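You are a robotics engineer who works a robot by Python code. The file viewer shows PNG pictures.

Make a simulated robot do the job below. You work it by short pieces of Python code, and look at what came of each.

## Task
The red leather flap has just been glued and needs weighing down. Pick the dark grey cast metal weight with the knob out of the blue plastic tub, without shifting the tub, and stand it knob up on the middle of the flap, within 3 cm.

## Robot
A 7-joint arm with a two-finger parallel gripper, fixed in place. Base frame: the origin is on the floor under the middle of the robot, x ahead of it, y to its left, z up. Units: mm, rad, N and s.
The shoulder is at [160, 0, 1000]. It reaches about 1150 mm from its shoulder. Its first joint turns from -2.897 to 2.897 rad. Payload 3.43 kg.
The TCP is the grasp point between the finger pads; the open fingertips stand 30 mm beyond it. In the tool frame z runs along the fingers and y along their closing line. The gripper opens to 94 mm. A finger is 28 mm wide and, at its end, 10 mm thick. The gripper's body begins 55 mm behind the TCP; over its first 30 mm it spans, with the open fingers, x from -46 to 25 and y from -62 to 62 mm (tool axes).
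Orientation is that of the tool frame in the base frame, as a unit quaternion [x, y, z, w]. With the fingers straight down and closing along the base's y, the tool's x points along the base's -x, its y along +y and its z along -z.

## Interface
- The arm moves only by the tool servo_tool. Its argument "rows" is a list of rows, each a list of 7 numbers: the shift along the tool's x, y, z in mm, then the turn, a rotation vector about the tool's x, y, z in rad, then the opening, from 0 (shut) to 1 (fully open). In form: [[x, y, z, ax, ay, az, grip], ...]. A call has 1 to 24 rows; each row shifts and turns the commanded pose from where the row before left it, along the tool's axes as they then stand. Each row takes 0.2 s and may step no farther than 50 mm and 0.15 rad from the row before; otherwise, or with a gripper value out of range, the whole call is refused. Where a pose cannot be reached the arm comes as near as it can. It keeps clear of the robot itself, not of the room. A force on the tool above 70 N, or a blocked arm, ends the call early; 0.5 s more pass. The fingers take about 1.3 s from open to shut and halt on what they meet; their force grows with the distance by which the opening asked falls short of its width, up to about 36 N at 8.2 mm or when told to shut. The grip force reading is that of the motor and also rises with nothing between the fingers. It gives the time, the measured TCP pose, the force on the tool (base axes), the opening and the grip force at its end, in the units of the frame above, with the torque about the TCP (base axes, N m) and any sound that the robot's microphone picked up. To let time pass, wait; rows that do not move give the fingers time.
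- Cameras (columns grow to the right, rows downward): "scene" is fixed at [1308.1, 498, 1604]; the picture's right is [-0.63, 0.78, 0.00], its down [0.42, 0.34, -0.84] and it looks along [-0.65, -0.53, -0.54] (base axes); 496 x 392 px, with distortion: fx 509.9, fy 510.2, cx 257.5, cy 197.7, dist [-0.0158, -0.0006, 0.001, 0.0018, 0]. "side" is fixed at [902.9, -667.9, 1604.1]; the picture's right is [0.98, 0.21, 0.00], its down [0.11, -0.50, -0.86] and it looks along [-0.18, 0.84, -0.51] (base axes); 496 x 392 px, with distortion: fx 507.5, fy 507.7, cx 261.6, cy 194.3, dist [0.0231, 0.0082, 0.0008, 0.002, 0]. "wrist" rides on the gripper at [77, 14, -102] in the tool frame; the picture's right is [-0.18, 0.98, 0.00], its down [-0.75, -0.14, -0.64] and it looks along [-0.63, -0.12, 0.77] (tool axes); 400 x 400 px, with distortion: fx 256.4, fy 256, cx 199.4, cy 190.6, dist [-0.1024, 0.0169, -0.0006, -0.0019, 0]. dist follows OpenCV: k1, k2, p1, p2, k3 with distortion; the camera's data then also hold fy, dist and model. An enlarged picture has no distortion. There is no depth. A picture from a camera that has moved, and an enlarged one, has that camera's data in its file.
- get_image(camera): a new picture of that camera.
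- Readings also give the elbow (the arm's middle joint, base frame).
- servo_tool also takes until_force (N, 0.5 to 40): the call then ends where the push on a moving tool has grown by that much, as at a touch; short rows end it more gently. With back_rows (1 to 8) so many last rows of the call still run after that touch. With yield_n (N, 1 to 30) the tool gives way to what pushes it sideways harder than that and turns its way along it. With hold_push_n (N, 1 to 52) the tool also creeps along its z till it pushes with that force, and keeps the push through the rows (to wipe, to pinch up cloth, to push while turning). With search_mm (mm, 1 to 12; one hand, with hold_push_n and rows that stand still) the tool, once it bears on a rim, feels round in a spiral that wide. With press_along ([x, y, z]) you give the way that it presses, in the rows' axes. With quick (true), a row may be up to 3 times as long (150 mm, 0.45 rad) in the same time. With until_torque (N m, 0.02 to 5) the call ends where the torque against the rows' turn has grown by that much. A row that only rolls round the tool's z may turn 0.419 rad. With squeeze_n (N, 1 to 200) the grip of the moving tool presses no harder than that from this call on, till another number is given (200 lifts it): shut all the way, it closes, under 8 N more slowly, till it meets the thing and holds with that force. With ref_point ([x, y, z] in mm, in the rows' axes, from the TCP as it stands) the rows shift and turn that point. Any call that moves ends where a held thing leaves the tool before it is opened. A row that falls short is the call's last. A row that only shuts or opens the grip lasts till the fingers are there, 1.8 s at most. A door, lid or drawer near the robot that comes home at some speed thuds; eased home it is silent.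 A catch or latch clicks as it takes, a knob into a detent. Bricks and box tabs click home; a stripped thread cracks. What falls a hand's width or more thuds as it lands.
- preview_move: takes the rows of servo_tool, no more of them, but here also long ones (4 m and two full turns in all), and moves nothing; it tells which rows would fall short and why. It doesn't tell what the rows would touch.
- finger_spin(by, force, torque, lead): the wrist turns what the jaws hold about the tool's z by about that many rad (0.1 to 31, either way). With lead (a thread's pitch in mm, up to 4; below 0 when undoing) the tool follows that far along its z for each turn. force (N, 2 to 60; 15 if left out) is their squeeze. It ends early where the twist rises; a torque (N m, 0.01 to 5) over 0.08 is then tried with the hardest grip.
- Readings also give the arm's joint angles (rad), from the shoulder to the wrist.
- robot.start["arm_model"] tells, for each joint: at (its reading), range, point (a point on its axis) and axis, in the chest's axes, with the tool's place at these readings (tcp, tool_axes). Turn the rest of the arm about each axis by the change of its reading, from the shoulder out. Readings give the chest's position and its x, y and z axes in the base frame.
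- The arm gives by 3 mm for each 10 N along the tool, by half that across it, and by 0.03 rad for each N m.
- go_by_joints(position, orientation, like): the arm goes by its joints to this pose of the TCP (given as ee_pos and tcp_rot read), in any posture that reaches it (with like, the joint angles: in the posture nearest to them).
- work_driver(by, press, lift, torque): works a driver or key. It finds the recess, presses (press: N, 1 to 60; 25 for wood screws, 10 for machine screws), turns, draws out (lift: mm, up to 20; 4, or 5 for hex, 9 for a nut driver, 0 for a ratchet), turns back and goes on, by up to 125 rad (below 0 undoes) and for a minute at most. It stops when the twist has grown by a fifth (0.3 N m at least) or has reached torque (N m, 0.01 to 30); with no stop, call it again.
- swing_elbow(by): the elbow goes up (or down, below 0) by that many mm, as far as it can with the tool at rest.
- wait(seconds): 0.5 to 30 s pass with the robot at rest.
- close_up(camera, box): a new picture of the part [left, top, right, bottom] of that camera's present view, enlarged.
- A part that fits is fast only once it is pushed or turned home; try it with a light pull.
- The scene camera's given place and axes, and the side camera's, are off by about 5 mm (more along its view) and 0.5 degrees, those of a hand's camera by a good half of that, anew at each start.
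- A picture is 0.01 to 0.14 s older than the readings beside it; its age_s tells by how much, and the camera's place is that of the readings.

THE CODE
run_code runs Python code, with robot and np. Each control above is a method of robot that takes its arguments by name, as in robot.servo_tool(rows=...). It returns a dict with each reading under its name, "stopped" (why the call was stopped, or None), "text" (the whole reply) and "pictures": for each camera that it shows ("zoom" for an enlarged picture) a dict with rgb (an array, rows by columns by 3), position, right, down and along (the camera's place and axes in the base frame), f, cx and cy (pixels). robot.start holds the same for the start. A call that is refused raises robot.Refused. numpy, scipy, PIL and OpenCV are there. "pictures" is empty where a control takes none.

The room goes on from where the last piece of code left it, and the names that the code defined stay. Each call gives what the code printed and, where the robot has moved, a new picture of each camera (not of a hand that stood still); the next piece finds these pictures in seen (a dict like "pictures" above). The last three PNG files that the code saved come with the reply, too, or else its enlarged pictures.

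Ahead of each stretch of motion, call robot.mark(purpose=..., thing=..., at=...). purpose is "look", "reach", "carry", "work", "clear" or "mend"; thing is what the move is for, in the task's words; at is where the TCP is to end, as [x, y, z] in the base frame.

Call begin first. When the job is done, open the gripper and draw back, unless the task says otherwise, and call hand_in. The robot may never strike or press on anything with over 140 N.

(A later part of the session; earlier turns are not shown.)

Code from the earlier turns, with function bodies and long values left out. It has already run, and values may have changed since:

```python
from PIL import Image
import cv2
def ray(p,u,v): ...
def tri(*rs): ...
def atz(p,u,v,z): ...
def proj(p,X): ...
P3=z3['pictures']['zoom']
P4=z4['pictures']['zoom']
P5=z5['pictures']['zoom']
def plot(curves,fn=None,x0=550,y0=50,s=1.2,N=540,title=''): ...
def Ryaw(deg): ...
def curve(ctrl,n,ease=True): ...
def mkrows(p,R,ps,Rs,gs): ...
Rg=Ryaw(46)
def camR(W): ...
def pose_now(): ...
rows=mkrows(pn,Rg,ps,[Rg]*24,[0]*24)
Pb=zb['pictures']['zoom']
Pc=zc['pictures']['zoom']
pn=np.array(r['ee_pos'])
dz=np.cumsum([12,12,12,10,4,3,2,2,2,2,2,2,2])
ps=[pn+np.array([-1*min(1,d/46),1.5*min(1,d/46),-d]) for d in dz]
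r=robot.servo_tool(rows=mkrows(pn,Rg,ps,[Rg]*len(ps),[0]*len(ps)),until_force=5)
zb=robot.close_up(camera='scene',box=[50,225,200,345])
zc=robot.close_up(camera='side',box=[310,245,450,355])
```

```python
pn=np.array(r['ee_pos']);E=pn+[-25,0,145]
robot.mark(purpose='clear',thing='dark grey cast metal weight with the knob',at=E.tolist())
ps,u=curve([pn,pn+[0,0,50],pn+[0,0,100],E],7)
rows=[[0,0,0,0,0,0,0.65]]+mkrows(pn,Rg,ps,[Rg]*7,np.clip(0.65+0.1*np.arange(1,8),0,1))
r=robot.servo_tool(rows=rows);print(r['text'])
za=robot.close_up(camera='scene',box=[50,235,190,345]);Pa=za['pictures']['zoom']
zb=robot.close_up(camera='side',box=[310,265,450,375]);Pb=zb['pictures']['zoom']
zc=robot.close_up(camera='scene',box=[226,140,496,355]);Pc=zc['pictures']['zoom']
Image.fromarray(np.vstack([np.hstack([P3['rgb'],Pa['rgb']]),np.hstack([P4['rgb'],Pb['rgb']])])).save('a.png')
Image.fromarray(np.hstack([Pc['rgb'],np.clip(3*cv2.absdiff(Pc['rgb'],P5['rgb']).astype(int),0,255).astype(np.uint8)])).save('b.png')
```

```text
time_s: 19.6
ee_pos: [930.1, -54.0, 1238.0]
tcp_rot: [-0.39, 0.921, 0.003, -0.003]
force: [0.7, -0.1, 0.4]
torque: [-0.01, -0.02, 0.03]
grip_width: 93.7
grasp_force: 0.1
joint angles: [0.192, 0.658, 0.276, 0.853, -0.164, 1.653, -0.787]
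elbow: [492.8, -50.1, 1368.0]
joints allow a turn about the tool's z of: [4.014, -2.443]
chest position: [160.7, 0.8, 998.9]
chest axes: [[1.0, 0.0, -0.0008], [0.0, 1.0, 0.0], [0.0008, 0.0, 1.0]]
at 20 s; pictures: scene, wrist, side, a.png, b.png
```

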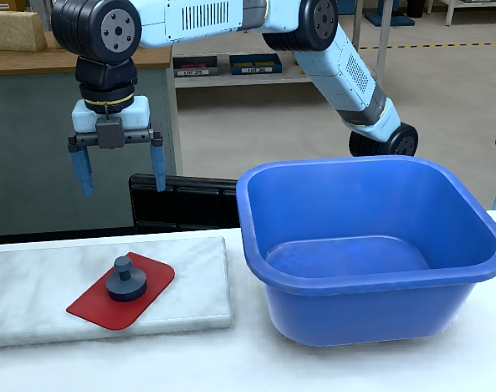

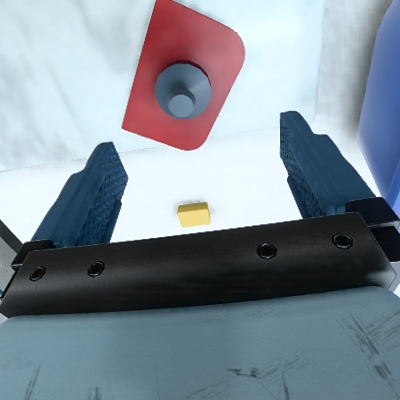

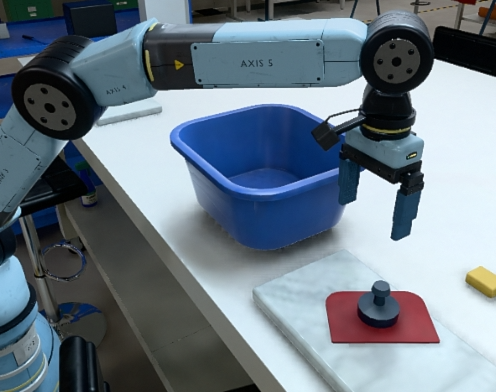

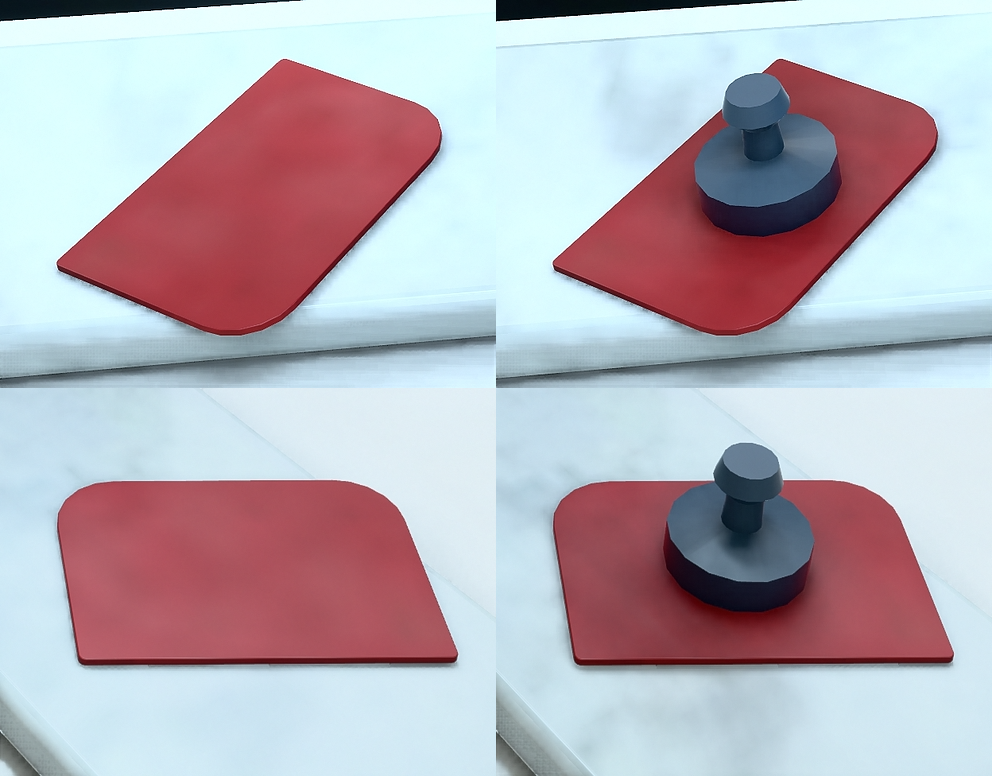

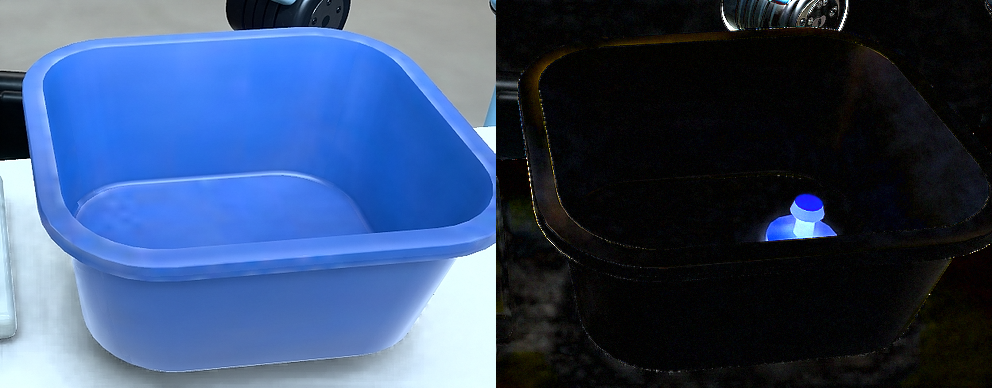

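```python
Kf,e=tri(ray(Pa,753-496,90),ray(Pb,751-496,461-388));print(Kf,e,'offset',np.linalg.norm(Kf[:2]-[958.2,-55.5]))
```

```text
[ 956.54962913  -54.3913607  1089.90192492] [3.5740262853995213, 3.5740262853996425] offset 1.9881662659137571
at 20 s; pictures: none, as the robot has not moved
```

Request:
hand_in()

```text
Handed in.
```

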